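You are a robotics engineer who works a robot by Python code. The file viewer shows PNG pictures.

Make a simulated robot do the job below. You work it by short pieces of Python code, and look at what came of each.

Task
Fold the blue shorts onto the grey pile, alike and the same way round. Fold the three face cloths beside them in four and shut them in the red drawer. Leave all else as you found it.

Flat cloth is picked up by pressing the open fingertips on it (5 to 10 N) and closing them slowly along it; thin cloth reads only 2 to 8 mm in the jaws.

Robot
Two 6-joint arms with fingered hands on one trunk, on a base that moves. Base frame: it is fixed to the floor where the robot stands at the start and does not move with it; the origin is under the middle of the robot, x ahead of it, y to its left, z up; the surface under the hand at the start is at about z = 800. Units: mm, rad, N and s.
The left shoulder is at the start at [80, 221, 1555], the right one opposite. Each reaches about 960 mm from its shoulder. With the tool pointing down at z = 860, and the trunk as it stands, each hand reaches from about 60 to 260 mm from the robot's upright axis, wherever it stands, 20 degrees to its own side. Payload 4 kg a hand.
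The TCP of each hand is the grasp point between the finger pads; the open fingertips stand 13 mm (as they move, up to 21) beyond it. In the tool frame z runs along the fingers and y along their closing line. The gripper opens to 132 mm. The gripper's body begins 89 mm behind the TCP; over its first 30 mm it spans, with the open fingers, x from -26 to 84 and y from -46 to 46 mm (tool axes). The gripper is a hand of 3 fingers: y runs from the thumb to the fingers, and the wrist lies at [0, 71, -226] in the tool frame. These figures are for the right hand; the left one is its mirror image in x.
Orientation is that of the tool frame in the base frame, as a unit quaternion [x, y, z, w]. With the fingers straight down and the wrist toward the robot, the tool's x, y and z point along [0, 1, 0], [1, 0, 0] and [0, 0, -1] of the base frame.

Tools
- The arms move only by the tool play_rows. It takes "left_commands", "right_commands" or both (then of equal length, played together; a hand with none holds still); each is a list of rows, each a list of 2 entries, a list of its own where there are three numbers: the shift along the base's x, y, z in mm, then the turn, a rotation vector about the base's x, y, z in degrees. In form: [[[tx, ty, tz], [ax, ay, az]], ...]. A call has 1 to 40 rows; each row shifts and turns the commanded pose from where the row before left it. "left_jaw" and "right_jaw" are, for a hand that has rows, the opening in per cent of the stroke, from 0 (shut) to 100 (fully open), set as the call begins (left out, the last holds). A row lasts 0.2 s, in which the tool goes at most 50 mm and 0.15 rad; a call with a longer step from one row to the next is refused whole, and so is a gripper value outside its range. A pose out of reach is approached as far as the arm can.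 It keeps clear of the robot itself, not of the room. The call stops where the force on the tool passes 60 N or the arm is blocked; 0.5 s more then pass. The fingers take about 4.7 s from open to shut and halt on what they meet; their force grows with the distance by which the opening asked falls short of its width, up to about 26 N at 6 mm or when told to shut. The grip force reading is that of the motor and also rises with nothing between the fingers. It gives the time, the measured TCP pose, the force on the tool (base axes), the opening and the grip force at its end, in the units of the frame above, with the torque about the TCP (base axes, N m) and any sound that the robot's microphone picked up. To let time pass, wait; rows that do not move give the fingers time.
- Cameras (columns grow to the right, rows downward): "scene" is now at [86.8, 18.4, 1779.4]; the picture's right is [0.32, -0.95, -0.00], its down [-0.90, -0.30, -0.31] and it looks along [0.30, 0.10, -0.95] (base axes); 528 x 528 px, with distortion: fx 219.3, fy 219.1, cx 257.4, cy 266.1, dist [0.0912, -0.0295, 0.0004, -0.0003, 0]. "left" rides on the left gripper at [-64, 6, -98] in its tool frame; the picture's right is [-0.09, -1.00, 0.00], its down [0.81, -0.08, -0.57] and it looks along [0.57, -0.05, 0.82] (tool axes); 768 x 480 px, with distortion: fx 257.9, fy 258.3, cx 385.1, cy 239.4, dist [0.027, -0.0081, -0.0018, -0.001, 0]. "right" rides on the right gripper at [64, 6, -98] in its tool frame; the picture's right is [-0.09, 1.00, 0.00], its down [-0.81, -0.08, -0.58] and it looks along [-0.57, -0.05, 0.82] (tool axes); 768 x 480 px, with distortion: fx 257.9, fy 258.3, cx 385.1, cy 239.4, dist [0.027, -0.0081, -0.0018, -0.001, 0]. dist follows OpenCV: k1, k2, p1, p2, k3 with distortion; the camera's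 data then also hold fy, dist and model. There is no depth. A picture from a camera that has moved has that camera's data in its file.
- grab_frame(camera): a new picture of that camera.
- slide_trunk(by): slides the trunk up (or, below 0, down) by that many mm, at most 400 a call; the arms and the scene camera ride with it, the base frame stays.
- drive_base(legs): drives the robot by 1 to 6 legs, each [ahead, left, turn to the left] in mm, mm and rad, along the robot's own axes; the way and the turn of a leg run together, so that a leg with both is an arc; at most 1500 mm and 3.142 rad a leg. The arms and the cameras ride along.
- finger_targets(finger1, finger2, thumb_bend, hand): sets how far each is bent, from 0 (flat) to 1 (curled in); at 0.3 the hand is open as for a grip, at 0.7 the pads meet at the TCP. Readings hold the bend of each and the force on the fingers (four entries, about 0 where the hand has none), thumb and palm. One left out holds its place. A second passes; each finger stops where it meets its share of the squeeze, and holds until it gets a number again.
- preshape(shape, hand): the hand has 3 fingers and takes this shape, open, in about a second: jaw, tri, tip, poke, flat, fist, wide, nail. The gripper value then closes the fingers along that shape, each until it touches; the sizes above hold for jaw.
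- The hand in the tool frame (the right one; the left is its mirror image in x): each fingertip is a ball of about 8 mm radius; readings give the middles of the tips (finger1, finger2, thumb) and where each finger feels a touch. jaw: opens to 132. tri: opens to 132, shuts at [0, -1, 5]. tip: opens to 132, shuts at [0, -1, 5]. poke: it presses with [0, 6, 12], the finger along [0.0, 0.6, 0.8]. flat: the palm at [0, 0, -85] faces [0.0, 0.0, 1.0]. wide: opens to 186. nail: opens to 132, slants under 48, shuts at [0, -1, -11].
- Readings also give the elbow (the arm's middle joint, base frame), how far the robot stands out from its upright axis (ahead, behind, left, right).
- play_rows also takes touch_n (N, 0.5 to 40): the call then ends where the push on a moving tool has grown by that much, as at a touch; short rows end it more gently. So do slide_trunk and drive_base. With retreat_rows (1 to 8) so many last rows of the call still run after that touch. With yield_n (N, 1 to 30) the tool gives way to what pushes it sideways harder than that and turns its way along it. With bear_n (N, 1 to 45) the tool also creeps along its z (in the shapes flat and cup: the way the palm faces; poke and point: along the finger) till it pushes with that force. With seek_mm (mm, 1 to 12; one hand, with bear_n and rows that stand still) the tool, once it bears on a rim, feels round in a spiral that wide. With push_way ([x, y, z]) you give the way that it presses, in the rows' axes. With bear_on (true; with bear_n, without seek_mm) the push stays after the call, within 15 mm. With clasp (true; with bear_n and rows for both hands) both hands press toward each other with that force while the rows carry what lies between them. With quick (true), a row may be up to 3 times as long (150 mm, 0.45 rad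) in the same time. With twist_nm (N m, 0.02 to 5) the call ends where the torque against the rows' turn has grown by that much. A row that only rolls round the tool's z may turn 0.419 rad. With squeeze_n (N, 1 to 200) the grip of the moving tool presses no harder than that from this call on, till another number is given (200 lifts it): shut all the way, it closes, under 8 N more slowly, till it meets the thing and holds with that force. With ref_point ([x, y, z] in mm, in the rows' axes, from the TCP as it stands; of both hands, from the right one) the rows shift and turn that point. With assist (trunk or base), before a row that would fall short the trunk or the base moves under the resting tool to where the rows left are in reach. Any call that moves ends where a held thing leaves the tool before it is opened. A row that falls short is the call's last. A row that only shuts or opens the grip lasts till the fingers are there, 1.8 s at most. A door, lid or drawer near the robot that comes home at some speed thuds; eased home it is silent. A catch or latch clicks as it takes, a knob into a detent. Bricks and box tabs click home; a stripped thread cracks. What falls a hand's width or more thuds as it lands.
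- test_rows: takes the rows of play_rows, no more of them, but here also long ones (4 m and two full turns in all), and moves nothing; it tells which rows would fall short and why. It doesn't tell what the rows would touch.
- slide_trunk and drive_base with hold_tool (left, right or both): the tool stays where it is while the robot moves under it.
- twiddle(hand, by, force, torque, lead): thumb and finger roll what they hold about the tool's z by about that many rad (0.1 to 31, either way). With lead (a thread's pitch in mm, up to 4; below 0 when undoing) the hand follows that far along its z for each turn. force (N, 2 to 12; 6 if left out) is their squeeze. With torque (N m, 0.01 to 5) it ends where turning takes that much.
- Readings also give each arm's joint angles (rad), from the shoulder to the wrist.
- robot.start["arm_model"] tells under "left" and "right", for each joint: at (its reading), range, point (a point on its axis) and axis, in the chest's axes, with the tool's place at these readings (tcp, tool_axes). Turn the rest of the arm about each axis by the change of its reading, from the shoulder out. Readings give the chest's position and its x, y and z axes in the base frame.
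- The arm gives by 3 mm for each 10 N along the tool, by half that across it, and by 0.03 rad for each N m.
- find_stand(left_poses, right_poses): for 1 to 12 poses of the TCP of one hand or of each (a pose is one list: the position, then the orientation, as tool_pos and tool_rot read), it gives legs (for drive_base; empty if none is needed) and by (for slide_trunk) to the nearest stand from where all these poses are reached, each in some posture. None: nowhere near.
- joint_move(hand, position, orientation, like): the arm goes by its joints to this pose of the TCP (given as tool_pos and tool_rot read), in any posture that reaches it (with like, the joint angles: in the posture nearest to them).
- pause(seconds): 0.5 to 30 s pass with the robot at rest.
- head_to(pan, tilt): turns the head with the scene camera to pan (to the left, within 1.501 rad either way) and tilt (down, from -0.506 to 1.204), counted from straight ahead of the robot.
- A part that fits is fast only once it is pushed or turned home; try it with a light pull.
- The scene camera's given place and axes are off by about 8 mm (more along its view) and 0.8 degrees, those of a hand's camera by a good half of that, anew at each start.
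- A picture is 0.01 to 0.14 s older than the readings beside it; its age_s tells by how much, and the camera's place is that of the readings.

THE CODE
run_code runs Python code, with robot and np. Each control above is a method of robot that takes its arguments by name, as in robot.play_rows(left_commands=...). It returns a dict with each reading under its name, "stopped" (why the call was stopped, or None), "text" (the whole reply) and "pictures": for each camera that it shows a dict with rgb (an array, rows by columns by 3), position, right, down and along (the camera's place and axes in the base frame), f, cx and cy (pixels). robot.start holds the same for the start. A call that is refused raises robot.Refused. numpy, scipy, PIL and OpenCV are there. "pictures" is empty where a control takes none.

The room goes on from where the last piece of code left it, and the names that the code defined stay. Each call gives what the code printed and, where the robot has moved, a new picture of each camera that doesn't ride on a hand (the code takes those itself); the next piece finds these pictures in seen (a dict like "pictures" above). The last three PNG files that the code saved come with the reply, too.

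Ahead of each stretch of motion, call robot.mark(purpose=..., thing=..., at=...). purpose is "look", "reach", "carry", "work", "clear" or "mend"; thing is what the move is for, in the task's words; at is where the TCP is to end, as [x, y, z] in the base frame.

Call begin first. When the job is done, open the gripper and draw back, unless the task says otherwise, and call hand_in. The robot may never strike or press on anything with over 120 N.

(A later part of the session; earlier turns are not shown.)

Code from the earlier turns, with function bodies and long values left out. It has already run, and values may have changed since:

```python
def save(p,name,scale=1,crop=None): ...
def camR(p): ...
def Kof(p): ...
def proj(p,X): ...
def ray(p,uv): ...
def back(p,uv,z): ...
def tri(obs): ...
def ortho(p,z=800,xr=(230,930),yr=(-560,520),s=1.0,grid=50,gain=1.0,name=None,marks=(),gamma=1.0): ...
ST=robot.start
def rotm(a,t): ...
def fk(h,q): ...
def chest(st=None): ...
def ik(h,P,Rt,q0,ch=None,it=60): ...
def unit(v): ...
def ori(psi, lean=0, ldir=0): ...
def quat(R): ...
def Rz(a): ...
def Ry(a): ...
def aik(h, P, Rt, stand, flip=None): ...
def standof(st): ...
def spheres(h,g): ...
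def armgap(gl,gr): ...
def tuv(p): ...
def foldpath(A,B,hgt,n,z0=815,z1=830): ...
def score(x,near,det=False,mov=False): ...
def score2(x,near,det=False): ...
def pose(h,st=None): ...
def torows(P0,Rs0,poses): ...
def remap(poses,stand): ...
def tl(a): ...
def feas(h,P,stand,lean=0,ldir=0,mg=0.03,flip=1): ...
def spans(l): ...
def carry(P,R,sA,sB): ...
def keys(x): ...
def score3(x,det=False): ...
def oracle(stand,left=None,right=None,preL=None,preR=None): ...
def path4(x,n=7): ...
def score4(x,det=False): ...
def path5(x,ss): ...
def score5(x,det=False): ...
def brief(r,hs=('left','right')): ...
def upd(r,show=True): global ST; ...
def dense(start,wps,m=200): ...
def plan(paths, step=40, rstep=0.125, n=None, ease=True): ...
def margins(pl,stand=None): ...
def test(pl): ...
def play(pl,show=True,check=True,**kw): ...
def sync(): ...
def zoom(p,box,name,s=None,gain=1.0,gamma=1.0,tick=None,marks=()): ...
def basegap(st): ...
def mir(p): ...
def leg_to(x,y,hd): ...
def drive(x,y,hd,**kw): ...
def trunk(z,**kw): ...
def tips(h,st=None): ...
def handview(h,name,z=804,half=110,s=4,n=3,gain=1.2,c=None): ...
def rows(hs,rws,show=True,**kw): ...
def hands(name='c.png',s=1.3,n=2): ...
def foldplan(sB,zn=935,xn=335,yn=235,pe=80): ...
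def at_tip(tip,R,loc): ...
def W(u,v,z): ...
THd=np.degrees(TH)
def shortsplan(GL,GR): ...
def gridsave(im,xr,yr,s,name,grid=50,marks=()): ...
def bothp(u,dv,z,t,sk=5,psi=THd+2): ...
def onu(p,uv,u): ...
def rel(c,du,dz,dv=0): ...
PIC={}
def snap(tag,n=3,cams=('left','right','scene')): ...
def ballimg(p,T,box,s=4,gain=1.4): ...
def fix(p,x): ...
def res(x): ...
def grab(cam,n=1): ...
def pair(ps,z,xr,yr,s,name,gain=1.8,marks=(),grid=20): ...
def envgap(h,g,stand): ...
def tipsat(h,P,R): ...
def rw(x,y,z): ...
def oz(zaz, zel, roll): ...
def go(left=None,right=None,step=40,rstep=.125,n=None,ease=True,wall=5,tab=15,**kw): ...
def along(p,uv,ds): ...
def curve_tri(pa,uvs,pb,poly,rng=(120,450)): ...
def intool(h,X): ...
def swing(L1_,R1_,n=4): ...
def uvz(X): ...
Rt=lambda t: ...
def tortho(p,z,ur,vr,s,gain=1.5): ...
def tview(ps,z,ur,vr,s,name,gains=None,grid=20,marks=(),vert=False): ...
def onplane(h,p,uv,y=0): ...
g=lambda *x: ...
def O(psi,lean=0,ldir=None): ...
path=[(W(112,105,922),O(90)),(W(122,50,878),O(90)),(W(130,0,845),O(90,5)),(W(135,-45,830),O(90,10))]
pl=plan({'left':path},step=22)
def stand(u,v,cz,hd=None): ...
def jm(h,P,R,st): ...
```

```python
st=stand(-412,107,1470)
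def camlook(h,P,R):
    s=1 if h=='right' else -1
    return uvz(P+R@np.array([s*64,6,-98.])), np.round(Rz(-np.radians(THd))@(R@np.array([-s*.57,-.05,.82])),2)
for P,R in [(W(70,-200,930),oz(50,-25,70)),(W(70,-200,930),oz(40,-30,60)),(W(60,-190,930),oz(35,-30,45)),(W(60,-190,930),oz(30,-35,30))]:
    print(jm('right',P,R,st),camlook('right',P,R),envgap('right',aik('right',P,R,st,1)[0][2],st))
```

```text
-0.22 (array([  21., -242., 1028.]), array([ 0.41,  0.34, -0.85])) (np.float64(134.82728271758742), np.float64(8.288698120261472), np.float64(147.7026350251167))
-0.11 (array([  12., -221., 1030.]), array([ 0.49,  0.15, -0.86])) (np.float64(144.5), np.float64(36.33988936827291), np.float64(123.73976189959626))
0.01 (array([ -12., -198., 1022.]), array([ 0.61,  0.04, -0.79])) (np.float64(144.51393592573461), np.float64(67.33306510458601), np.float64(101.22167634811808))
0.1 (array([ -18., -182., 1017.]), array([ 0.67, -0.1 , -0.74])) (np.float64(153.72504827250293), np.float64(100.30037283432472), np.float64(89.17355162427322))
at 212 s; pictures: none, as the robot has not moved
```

```python
def campic(h,P,R):
    s=1 if h=='right' else -1
    pos=P+R@np.array([s*64,6,-98.]); al=R@unit(np.array([-s*.57,-.05,.82])); ri=R@unit(np.array([-.09,s*1.,0])); dn=np.cross(al,ri)
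    return pos,ri,dn,al
def inview(h,P,R,X):
    pos,ri,dn,al=campic(h,P,R); d=X-pos
    return np.round([385+258*(d@ri)/(d@al),239+258*(d@dn)/(d@al),np.linalg.norm(d)])
best=[]
for az in (0,15,30,45):
  for el in (-55,-45,-35,-25,-15):
    for ro in (0,30,60,90):
      for P in (W(40,-200,890),W(90,-200,880),W(40,-190,930)):
        R=oz(az,el,ro); m=jm('right',P,R,st); iv=inview('right',P,R,W(150,40,810)); e=envgap('right',aik('right',P,R,st,1)[0][2],st)
        if m>.12 and 60<iv[0]<700 and 40<iv[1]<400 and e[1]>40 and e[0]>25: best.append((az,el,ro,uvz(P),m,iv,np.round(e)))
for b in best: print(b)
```

```text
(0, -55, 90, array([  40., -200.,  890.]), 0.34, array([ 97.,  92., 335.]), array([145., 123.,  53.]))
(0, -55, 90, array([  90., -200.,  880.]), 0.41, array([ 80., 150., 316.]), array([134., 123.,  87.]))
(0, -55, 90, array([  40., -190.,  930.]), 0.29, array([155., 116., 353.]), array([185., 133.,  49.]))
(0, -45, 90, array([  40., -200.,  890.]), 0.41, array([127., 124., 342.]), array([133., 120.,  35.]))
(0, -45, 90, array([  90., -200.,  880.]), 0.5, array([101., 172., 320.]), array([120., 120.,  71.]))
(0, -45, 90, array([  40., -190.,  930.]), 0.37, array([176., 147., 360.]), array([172., 130.,  28.]))
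(0, -35, 60, array([  40., -190.,  930.]), 0.36, array([142.,  49., 345.]), array([158., 139.,  21.]))
(0, -35, 90, array([  40., -200.,  890.]), 0.45, array([148., 153., 349.]), array([119., 118.,  22.]))
(0, -35, 90, array([  90., -200.,  880.]), 0.55, array([117., 193., 324.]), array([104., 118.,  60.]))
(0, -35, 90, array([  40., -190.,  930.]), 0.43, array([190., 176., 365.]), array([158., 128.,  13.]))
(0, -25, 60, array([  40., -190.,  930.]), 0.46, array([139.,  87., 348.]), array([142., 137.,   6.]))
(0, -25, 90, array([  40., -200.,  890.]), 0.46, array([164., 179., 353.]), array([104., 116.,  18.]))
(0, -25, 90, array([  90., -200.,  880.]), 0.58, array([128., 214., 327.]), array([ 85., 116.,  55.]))
(0, -25, 90, array([  40., -190.,  930.]), 0.45, array([200., 203., 369.]), array([142., 126.,   4.]))
(0, -15, 60, array([  40., -200.,  890.]), 0.56, array([103.,  70., 334.]), array([ 88., 125.,  11.]))
(0, -15, 60, array([  40., -190.,  930.]), 0.54, array([131., 121., 349.]), array([125., 135.,  -2.]))
(0, -15, 90, array([  40., -200.,  890.]), 0.45, array([175., 205., 357.]), array([ 88., 115.,  23.]))
(0, -15, 90, array([  90., -200.,  880.]), 0.57, array([135., 234., 328.]), array([ 65., 115.,  60.]))
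(0, -15, 90, array([  40., -190.,  930.]), 0.45, array([207., 230., 370.]), array([125., 125.,   4.]))
(15, -55, 90, array([  90., -200.,  880.]), 0.19, array([111.,  72., 316.]), array([134.,  94., 106.]))
(15, -45, 90, array([  40., -200.,  890.]), 0.15, array([176.,  66., 346.]), array([132.,  84.,  72.]))
(15, -45, 90, array([  90., -200.,  880.]), 0.24, array([143., 106., 324.]), array([120.,  84.,  99.]))
(15, -35, 90, array([  40., -200.,  890.]), 0.18, array([201., 105., 355.]), array([118.,  75.,  65.]))
(15, -35, 90, array([  90., -200.,  880.]), 0.28, array([166., 136., 331.]), array([104.,  75.,  95.]))
(15, -35, 90, array([  40., -190.,  930.]), 0.14, array([234., 135., 371.]), array([157.,  85.,  53.]))
(15, -25, 60, array([  40., -190.,  930.]), 0.19, array([218.,  80., 360.]), array([141.,  92.,  44.]))
(15, -25, 90, array([  40., -200.,  890.]), 0.18, array([219., 140., 362.]), array([102.,  68.,  66.]))
(15, -25, 90, array([  90., -200.,  880.]), 0.29, array([182., 164., 337.]), array([85., 68., 96.]))
(15, -25, 90, array([  40., -190.,  930.]), 0.15, array([246., 168., 377.]), array([141.,  78.,  50.]))
(15, -15, 60, array([  40., -200.,  890.]), 0.29, array([199.,  74., 350.]), array([85., 76., 57.]))
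(15, -15, 60, array([  90., -200.,  880.]), 0.39, array([141.,  69., 320.]), array([64., 76., 91.]))
(15, -15, 60, array([  40., -190.,  930.]), 0.24, array([211., 117., 364.]), array([123.,  86.,  41.]))
(15, -15, 90, array([  40., -200.,  890.]), 0.16, array([232., 171., 368.]), array([85., 63., 75.]))
(15, -15, 90, array([  90., -200.,  880.]), 0.28, array([194., 191., 341.]), array([ 64.,  63., 102.]))
(15, -15, 90, array([  40., -190.,  930.]), 0.15, array([254., 198., 381.]), array([123.,  73.,  53.]))
(30, -15, 30, array([  40., -190.,  930.]), 0.25, array([276.,  55., 364.]), array([119.,  70.,  67.]))
(45, -45, 0, array([  40., -200.,  890.]), 0.33, array([498.,  42., 355.]), array([130., 121.,  88.]))
(45, -45, 0, array([  40., -190.,  930.]), 0.21, array([460.,  54., 368.]), array([170., 131.,  88.]))
(45, -35, 0, array([  40., -200.,  890.]), 0.4, array([453.,  47., 361.]), array([114.,  95.,  86.]))
(45, -35, 0, array([  40., -190.,  930.]), 0.29, array([417.,  58., 371.]), array([154., 105.,  83.]))
(45, -25, 0, array([  40., -200.,  890.]), 0.45, array([410.,  52., 364.]), array([95., 71., 87.]))
(45, -25, 0, array([  40., -190.,  930.]), 0.35, array([377.,  63., 373.]), array([135.,  81.,  80.]))
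(45, -25, 30, array([  40., -200.,  890.]), 0.14, array([376.,  47., 363.]), array([ 95.,  46., 108.]))
(45, -15, 0, array([  40., -200.,  890.]), 0.49, array([370.,  57., 366.]), array([76., 52., 91.]))
(45, -15, 0, array([  40., -190.,  930.]), 0.4, array([337.,  67., 373.]), array([115.,  62.,  82.]))
at 212 s; pictures: none, as the robot has not moved
```

```python
robot.mark(purpose='carry',thing='brown face cloth',at=W(115,-25,830).tolist())
p=W(-412,107,0); drive(p[0],p[1],np.radians(THd))
print(uvz(pose('left')[0]),uvz(pose('right')[0]))
L=[(W(222,128,948),O(62)),(W(195,88,915),O(55)),(W(165,46,876),O(55)),(W(138,8,845),O(55,5)),(W(115,-25,830),O(52,10))]
Rr=[(W(55,-110,903),oz(0,-39,25)),(W(68,-165,897),oz(2,-40,50)),(W(76,-205,893),oz(4,-40,70)),(W(80,-225,890),oz(5,-40,82)),(W(80,-230,890),oz(5,-40,85))]
pl=plan({'left':L,'right':Rr},step=20);print(margins(pl));print(test(pl))
```

```text
leg [ 1.32295e+02 -1.76100e+00 -5.00000e-03]
t 213.5 stopped: None | stand [-131.1, 143.5, -0.095, 1470.1]
  left [516.2, 120.6, 949.0] F [-5.2, -3.0, 0.9] gap 8.1 grip 25.9 ff [0.1, 0.0, 0.0, 0.0, 0.0, 0.0] q [-0.188, 0.567, 0.0, 1.121, 0.688, -1.539, 1.782]
  right [300.7, -57.8, 905.2] F [0.3, 0.1, -0.5] gap 37.4 grip 0.2 ff [0.1, 0.0, 0.1, 0.0, 0.0, 0.0] q [-0.216, -0.372, 0.0, 2.037, -0.028, -1.457, 0.138]
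[-134.8, 144.3, -0.095] [740.0, 290.0, 300.0, 310.0]
[238. 144. 949.] [ 41. -54. 905.]
{'left': {'jm': 0.22, 'tab': 105, 'wall': 355, 'dq': 0.1}, 'right': {'jm': 0.32, 'tab': 122, 'wall': 75, 'dq': 0.09}, 'gap': 105, 'n': 18}
every row is in reach
at 214 s; pictures: scene
```

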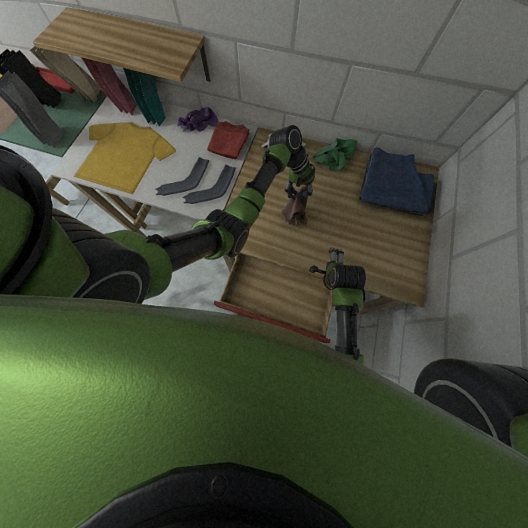

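```python
r=play(pl)
l,r_,s=snap('N1',3)
zoom(s,(280,170,370,260),'s.png',s=11,gain=1.6)
save(l,'l.png',1.5); save(r_,'r.png',1.5)
```

```text
t 219.2 stopped: None | stand [-134.0, 142.9, -0.095, 1470.2]
  left [376.1, -37.0, 833.6] F [-2.1, 0.1, 6.3] gap 7.9 grip 25.8 ff [0.1, 0.1, 0.0, 0.0, 0.1, 0.0] q [-0.611, 0.592, 0.0, 0.759, 0.532, -1.4, 1.415]
  right [320.8, -236.8, 890.5] F [-1.5, 0.2, -1.6] gap 37.4 grip 0.1 ff [0.1, 0.1, 0.0, 0.0, 0.1, 0.1] q [0.691, -0.117, 0.0, 1.646, 0.998, -1.686, 0.316]
  > left joints allow a turn about the tool's z of: [0.349, -1.396]
  > right joints allow a turn about the tool's z of: [2.443, -3.491]
at 219 s; pictures: scene, s.png, l.png, r.png
```

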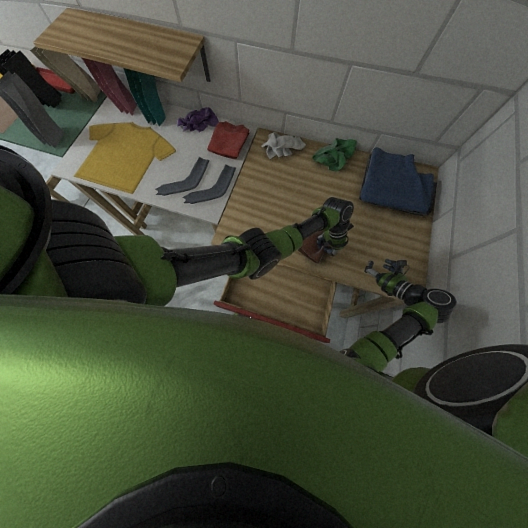

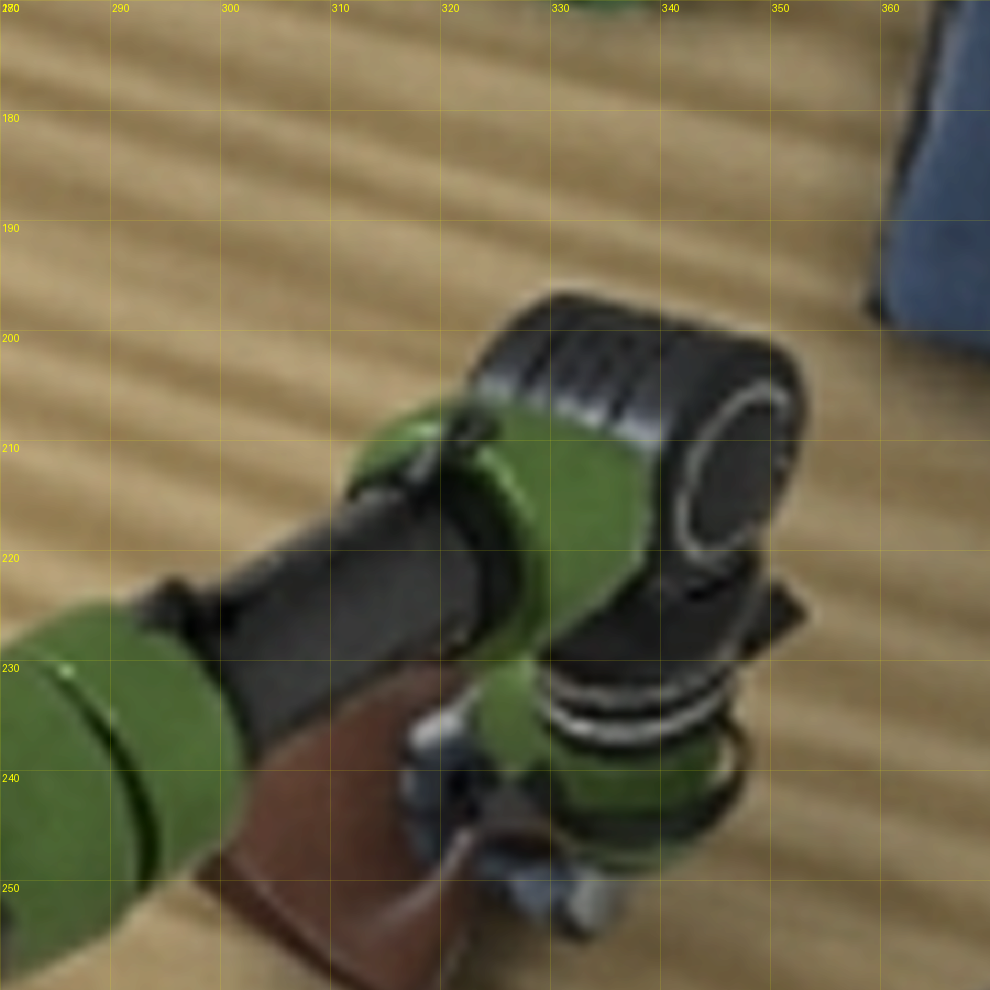

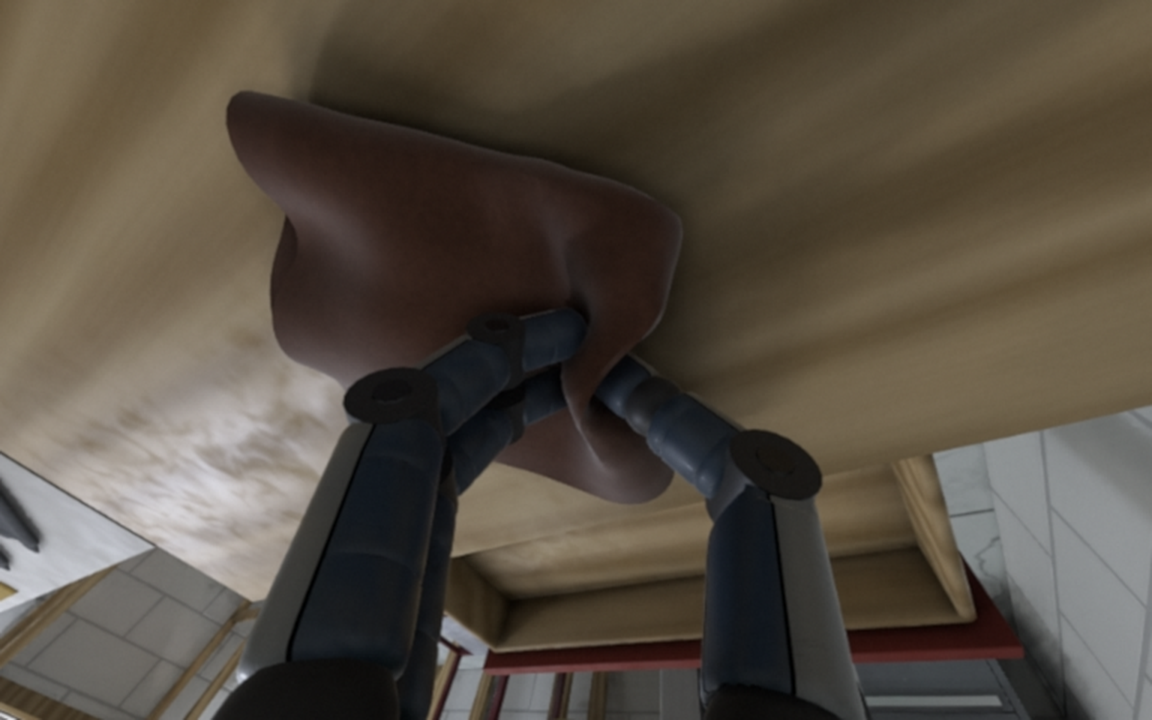

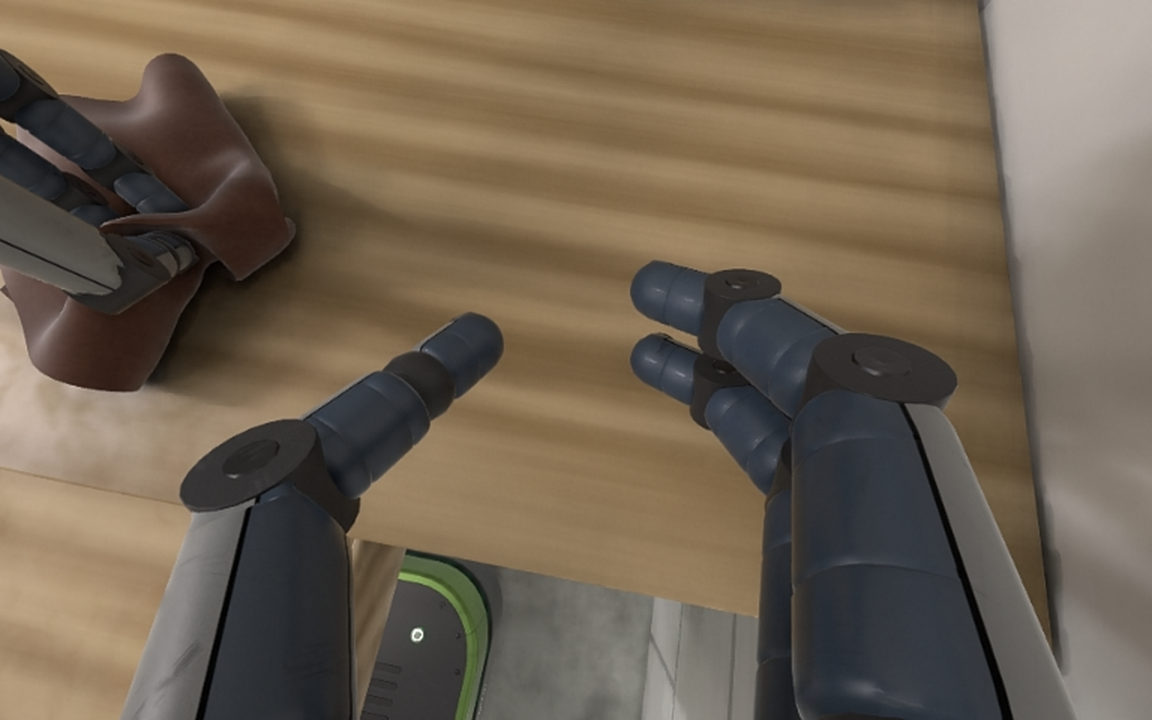

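```python
zoom(r_,(0,20,230,280),'r.png',s=4,gain=1.7,gamma=.85)
zoom(l,(130,40,480,360),'l.png',s=3,gain=2.0,gamma=.85)
tview([l,r_,s],815,(10,290),(-130,150),2,'t.png',gains=[2,1.6,1.6])
```

```text
at 219 s; pictures: r.png, l.png, t.png
```

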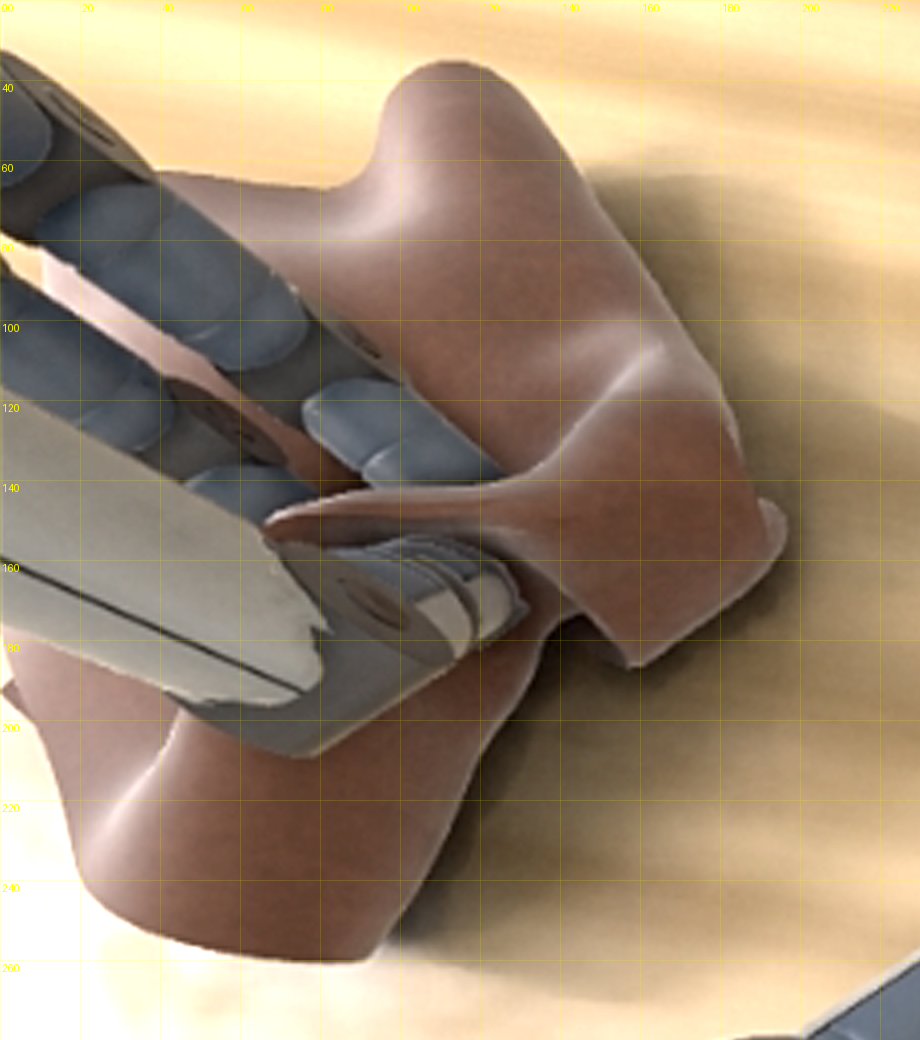

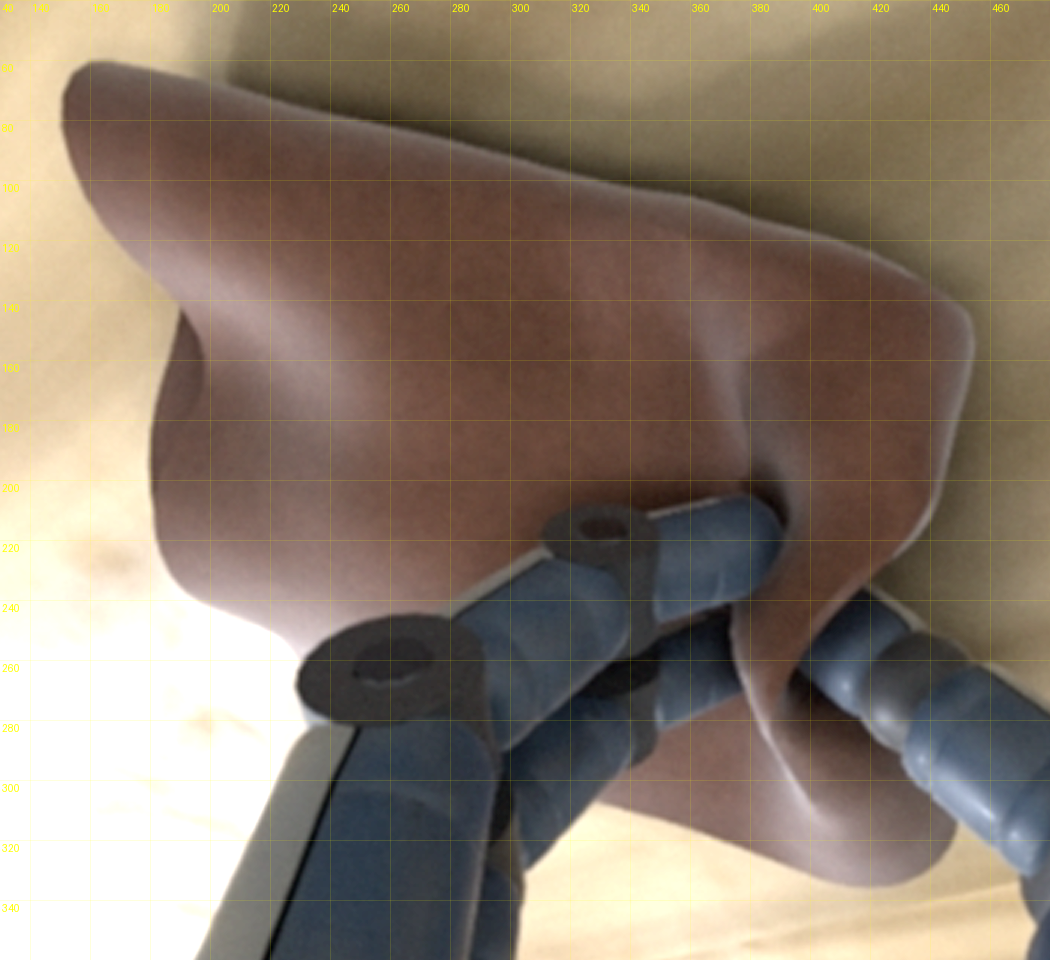

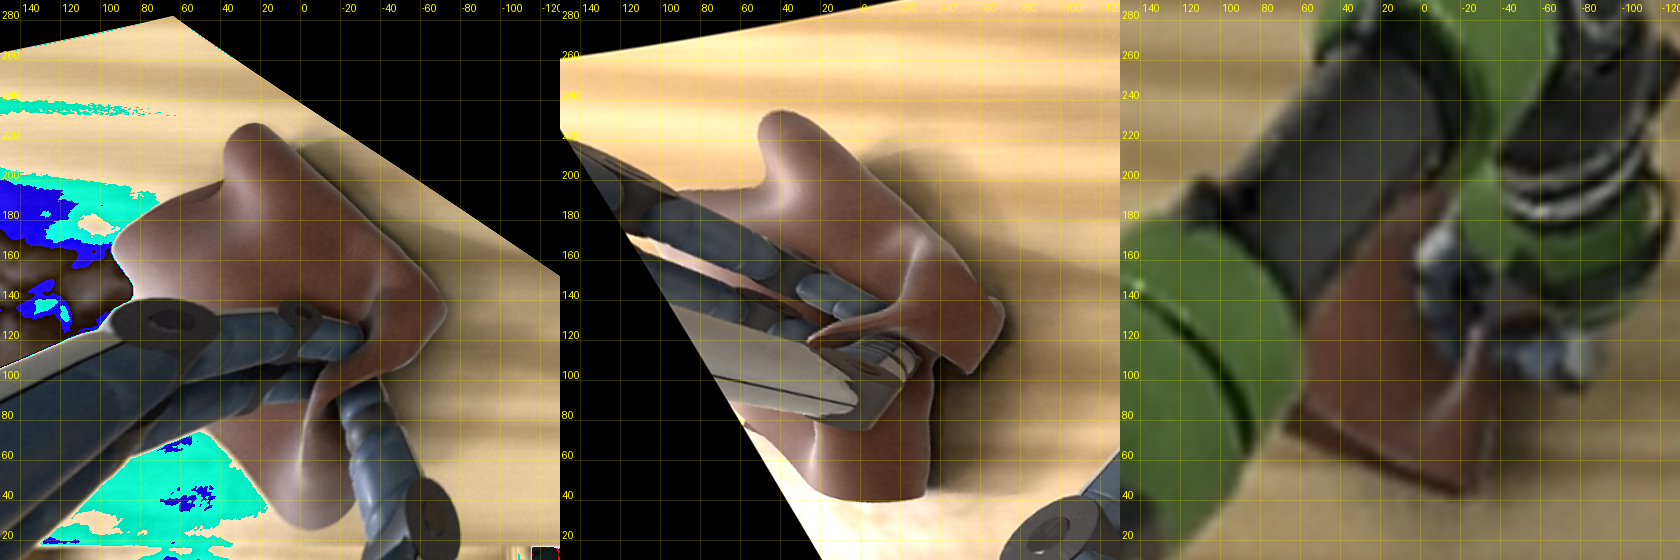

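```python
robot.mark(purpose='carry',thing='brown face cloth',at=W(5,-55,843).tolist())
L=[(W(95,-45,843),O(38,16)),(W(55,-58,844),O(14,25)),(W(5,-55,843),O(0,32))]
r=go(left=L,step=20,rstep=.1)
l,r_,s=snap('N2',3)
zoom(s,(280,210,370,300),'s.png',s=11,gain=1.6)
save(l,'l.png',1.5); save(r_,'r.png',1.5)
```

```text
{'left': {'jm': 0.22, 'tab': 105, 'wall': 300, 'dq': 0.09}, 'gap': 31, 'n': 12}
t 222.3 stopped: None | stand [-134.4, 142.4, -0.095, 1470.1]
  left [263.1, -55.3, 844.3] F [0.8, -0.9, 1.7] gap 7.5 grip 26.3 ff [0.0, 0.0, 0.0, 0.1, 0.1, 0.1] q [-0.939, 0.246, 0.0, 1.314, 0.115, -1.644, 0.946]
  right [321.1, -237.0, 890.3] F [-1.7, 0.2, -1.3] gap 37.4 grip 0.2 ff [0.0, 0.1, 0.1, 0.0, 0.0, 0.0] q [0.689, -0.115, 0.0, 1.644, 0.997, -1.684, 0.316]
  > left joints allow a turn about the tool's z of: [4.189, -1.92]
at 222 s; pictures: scene, s.png, l.png, r.png
```

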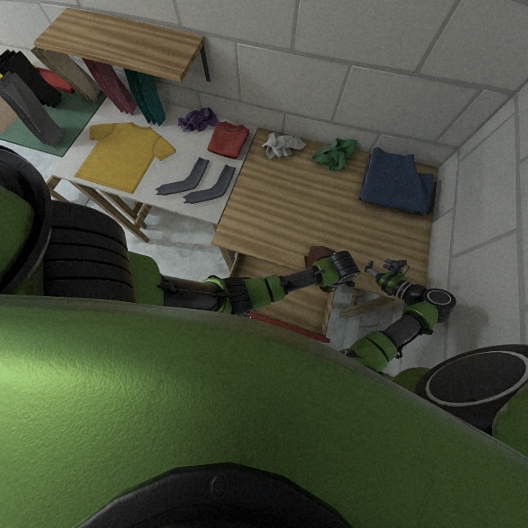

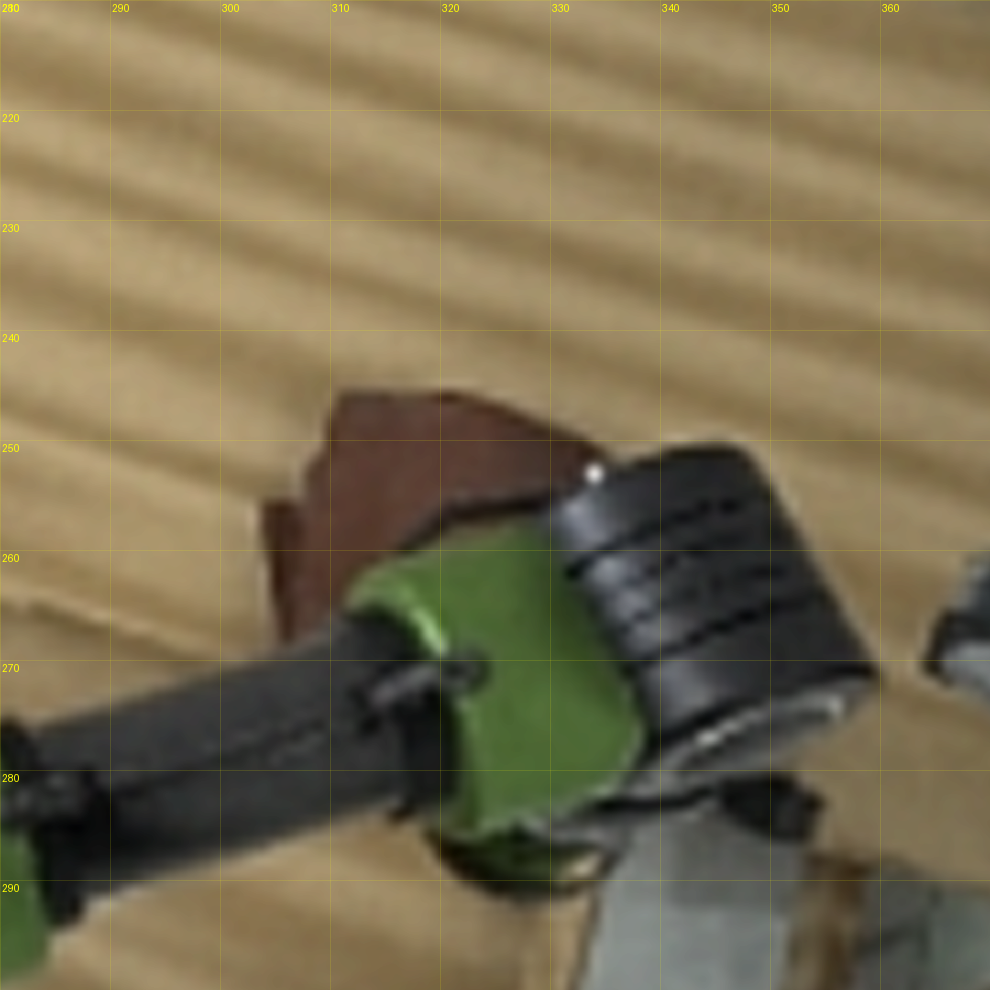

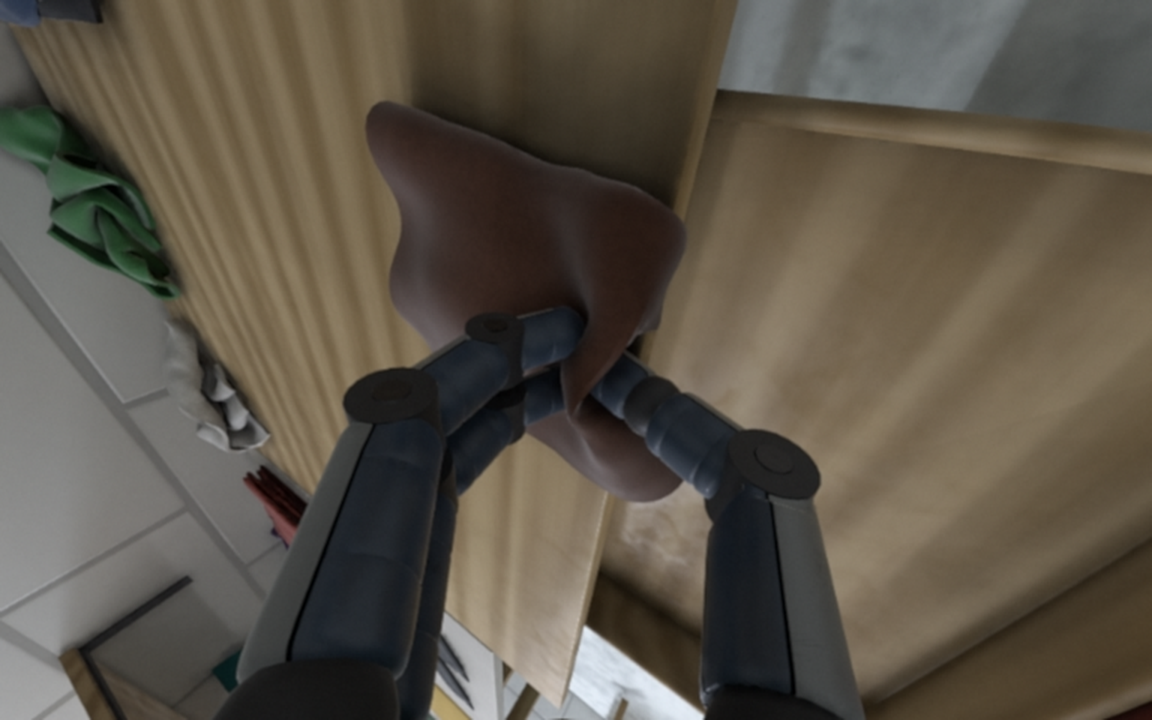

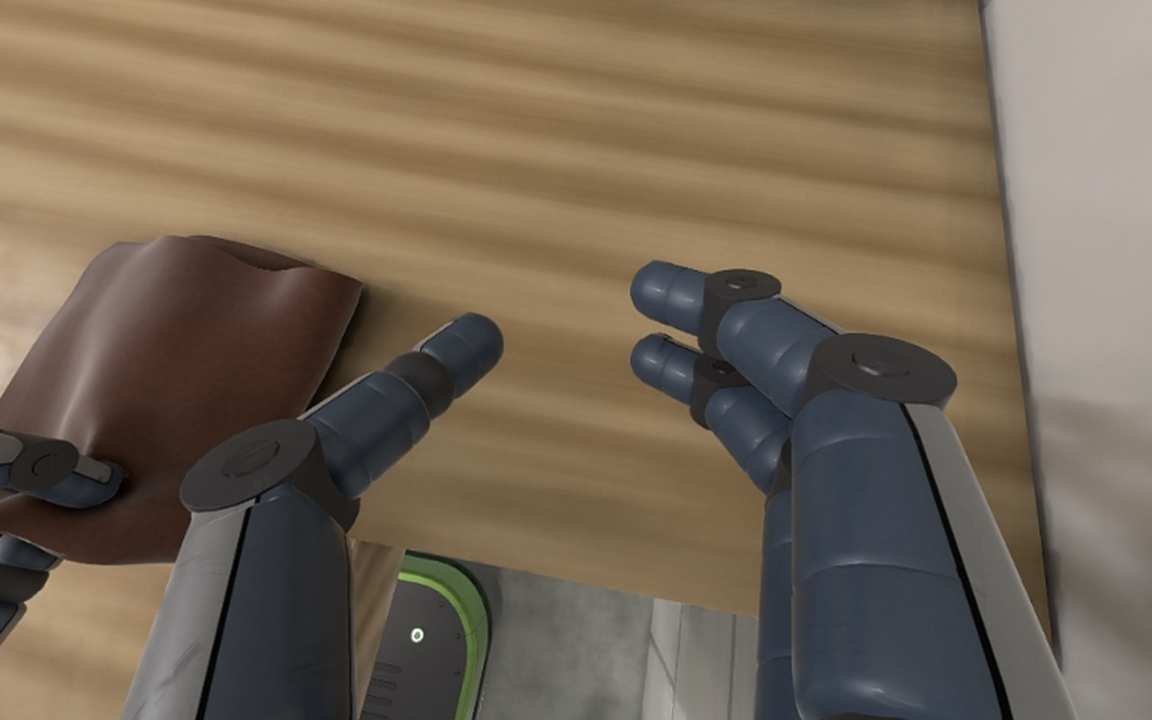

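```python
tview([l,r_,s],822,(-60,180),(-160,80),2.4,'t.png',gains=[1.5,1.4,1.6])
zoom(r_,(0,130,270,400),'r.png',s=4,gain=1.7,gamma=.85)
for a,b in [((246,70),(240,189)),((262,192),(118,158))]:
    pass
```

```text
at 222 s; pictures: t.png, r.png
```

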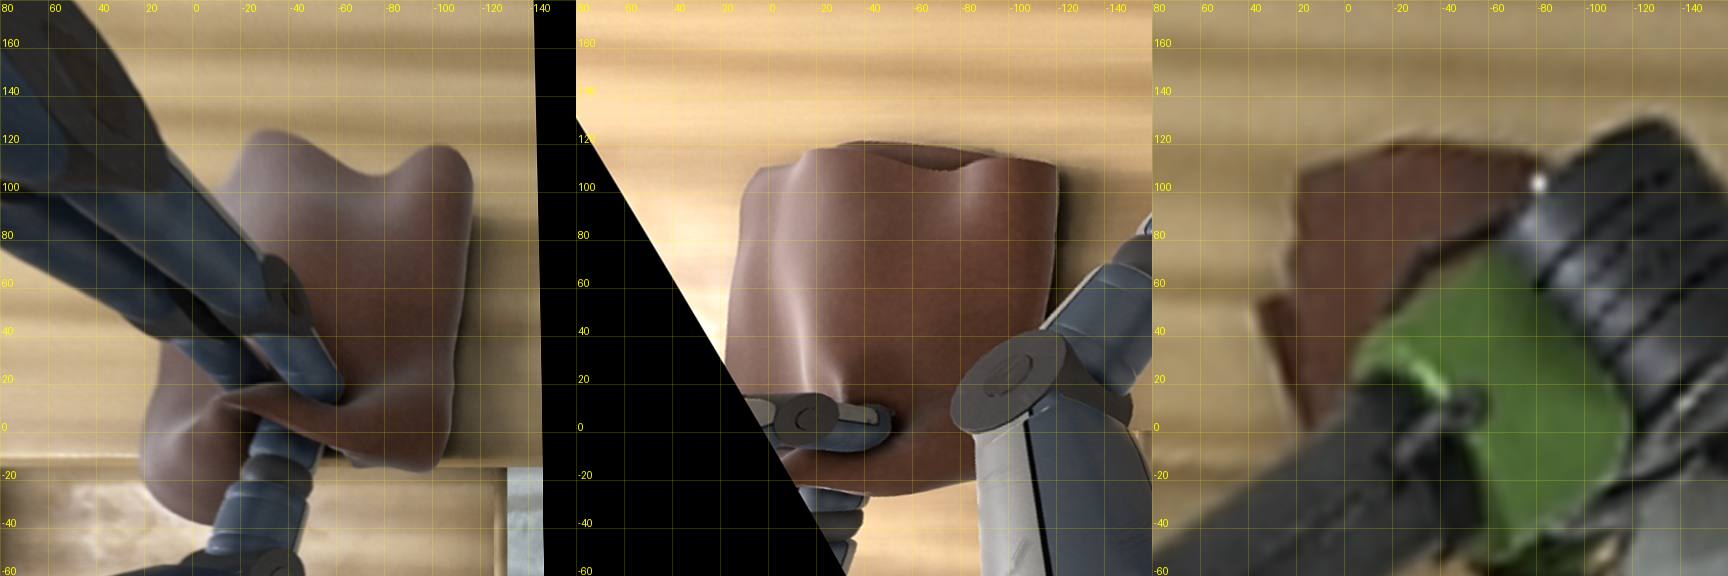

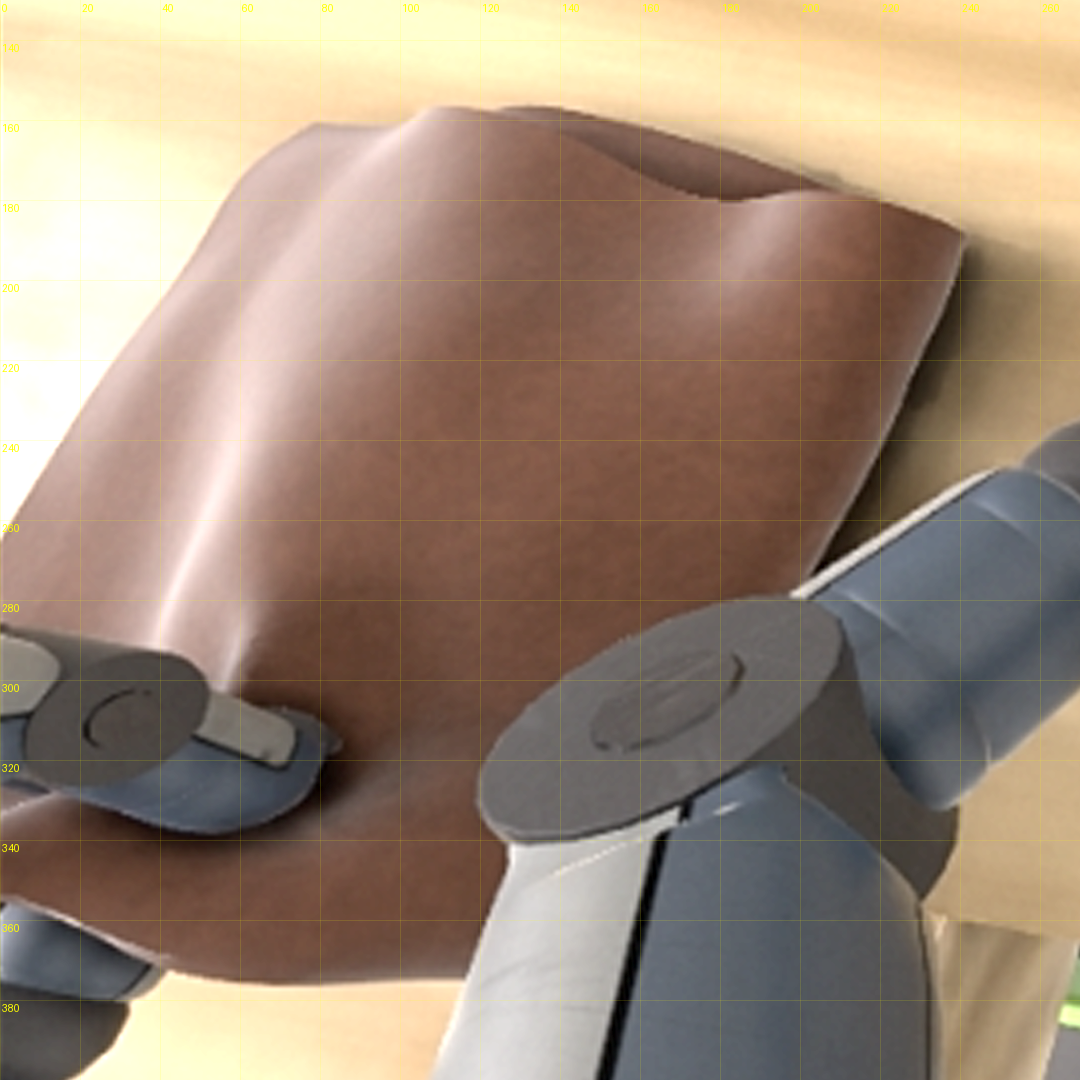

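```python
robot.mark(purpose='carry',thing='brown face cloth',at=W(-128,-40,738).tolist())
L=[(W(-35,-48,832),O(0,34)),(W(-70,-43,800),O(0,36)),(W(-92,-41,765),O(0,36)),(W(-108,-40,744),O(0,34)),(W(-128,-40,738),O(0,31))]
r=go(left=L,step=16,rstep=.1,tab=-50)
l,r_,s=snap('N3',3)
zoom(s,(260,250,350,340),'s.png',s=11,gain=1.6)
save(l,'l.png',1.5); save(r_,'r.png',1.5)
```

```text
{'left': {'jm': 0.38, 'tab': 107, 'wall': 312, 'dq': 0.04}, 'gap': 64, 'n': 14}
t 225.6 stopped: None | stand [-134.9, 142.7, -0.095, 1470.2]
  left [132.1, -27.4, 739.8] F [1.3, -1.7, 4.0] gap 7.5 grip 25.5 ff [0.1, 0.0, 0.0, 0.0, 0.1, 0.1] q [-1.185, 0.099, 0.0, 1.192, 0.15, -1.353, 1.148]
  right [321.1, -236.9, 890.3] F [-1.9, 0.2, -1.3] gap 37.4 grip 0.1 ff [0.0, 0.0, 0.0, 0.1, 0.0, 0.0] q [0.689, -0.115, 0.0, 1.642, 0.997, -1.684, 0.316]
  > left joints allow a turn about the tool's z of: [4.538, -1.396]
at 226 s; pictures: scene, s.png, l.png, r.png
```

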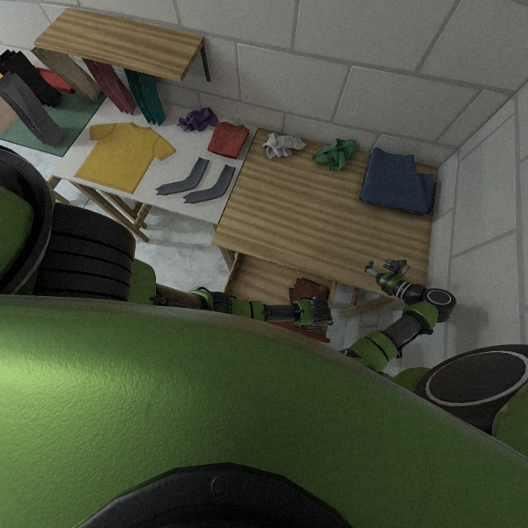

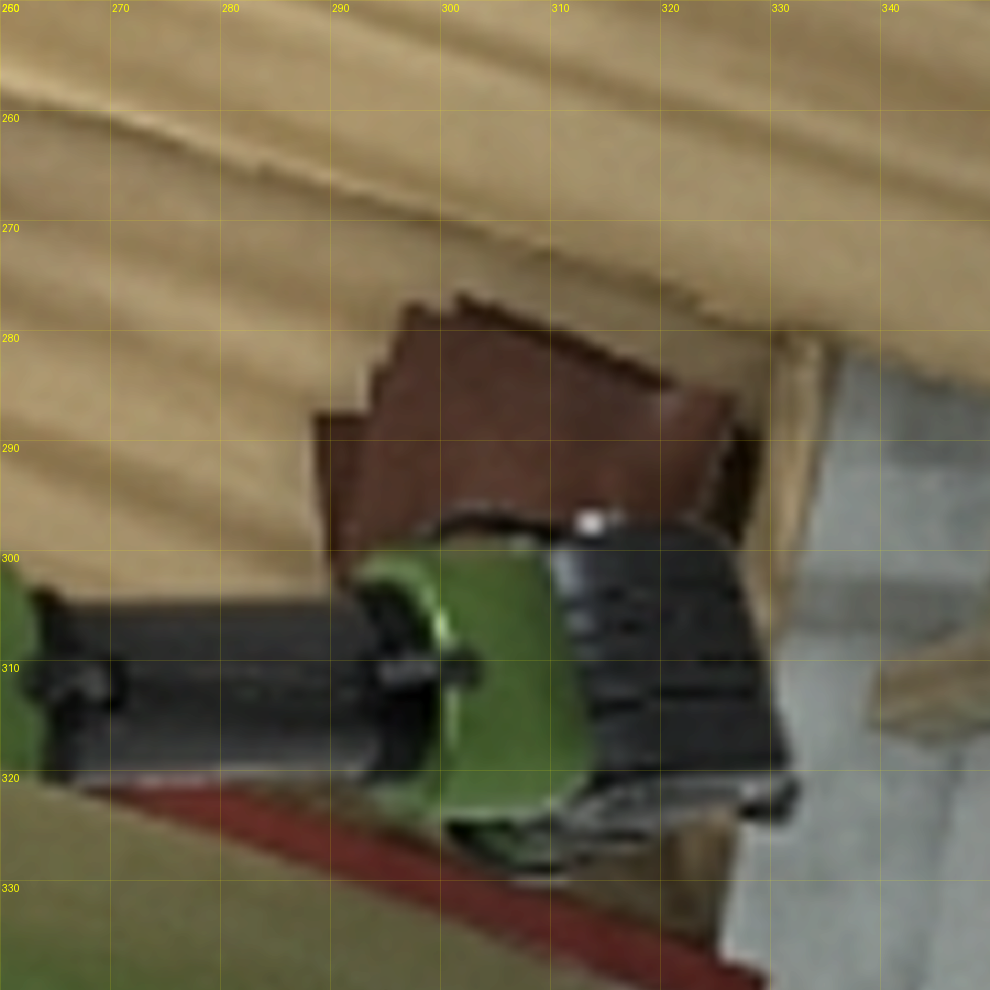

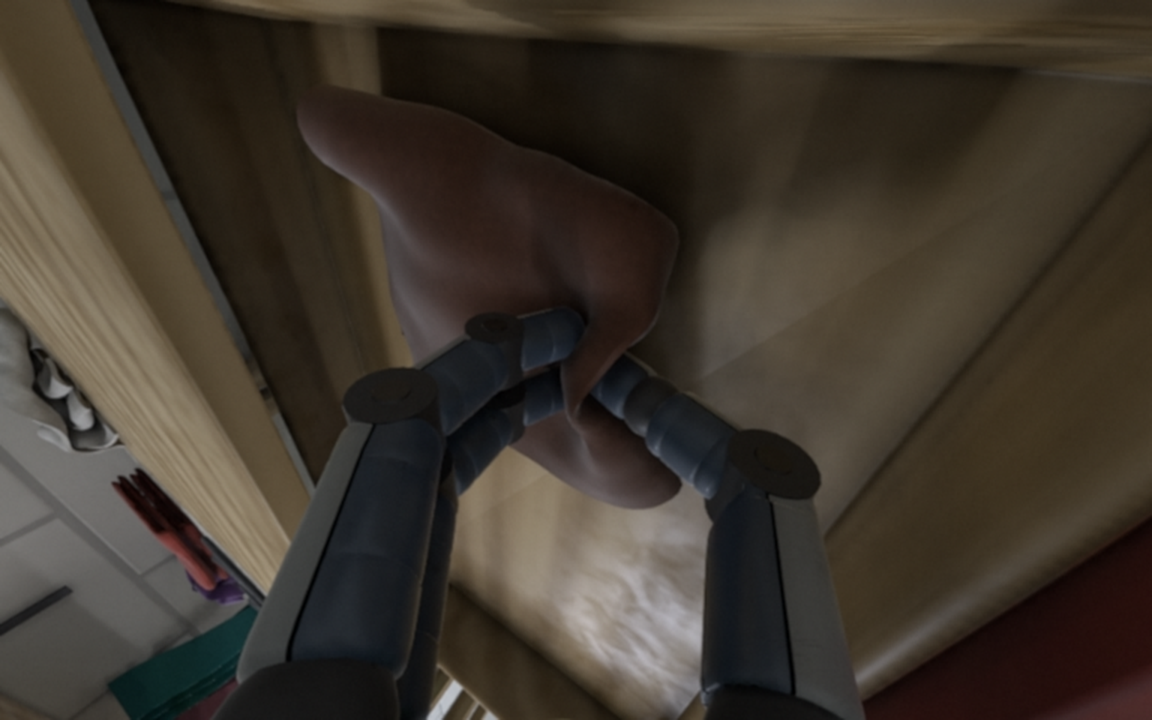

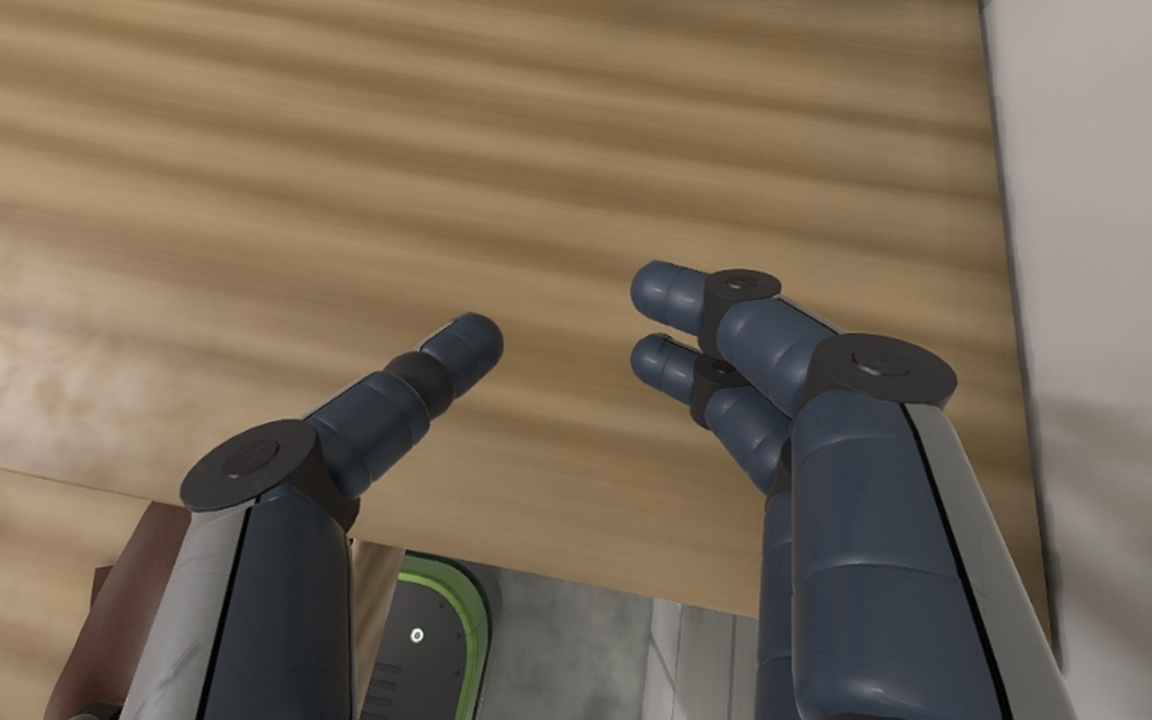

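```python
for nm,px,z in [('c1',(288.3,287.7),708),('c2',(293.8,283.3),713),('c3',(296.6,277.6),722),('c4',(301.3,276.8),717),('tr',(326.7,286.2),735),('br',(328.8,289),712)]:
    print(nm,uvz(back(s,np.array(px),z)))
tview([l,s],722,(-200,40),(-160,80),2.4,'t.png',gains=[2.2,1.8])
```

```text
c1 [-72.  55. 708.]
c2 [-45.  37. 713.]
c3 [-18.  33. 722.]
c4 [ -6.  13. 717.]
tr [ -20. -102.  735.]
br [ -22. -119.  712.]
at 226 s; pictures: t.png
```

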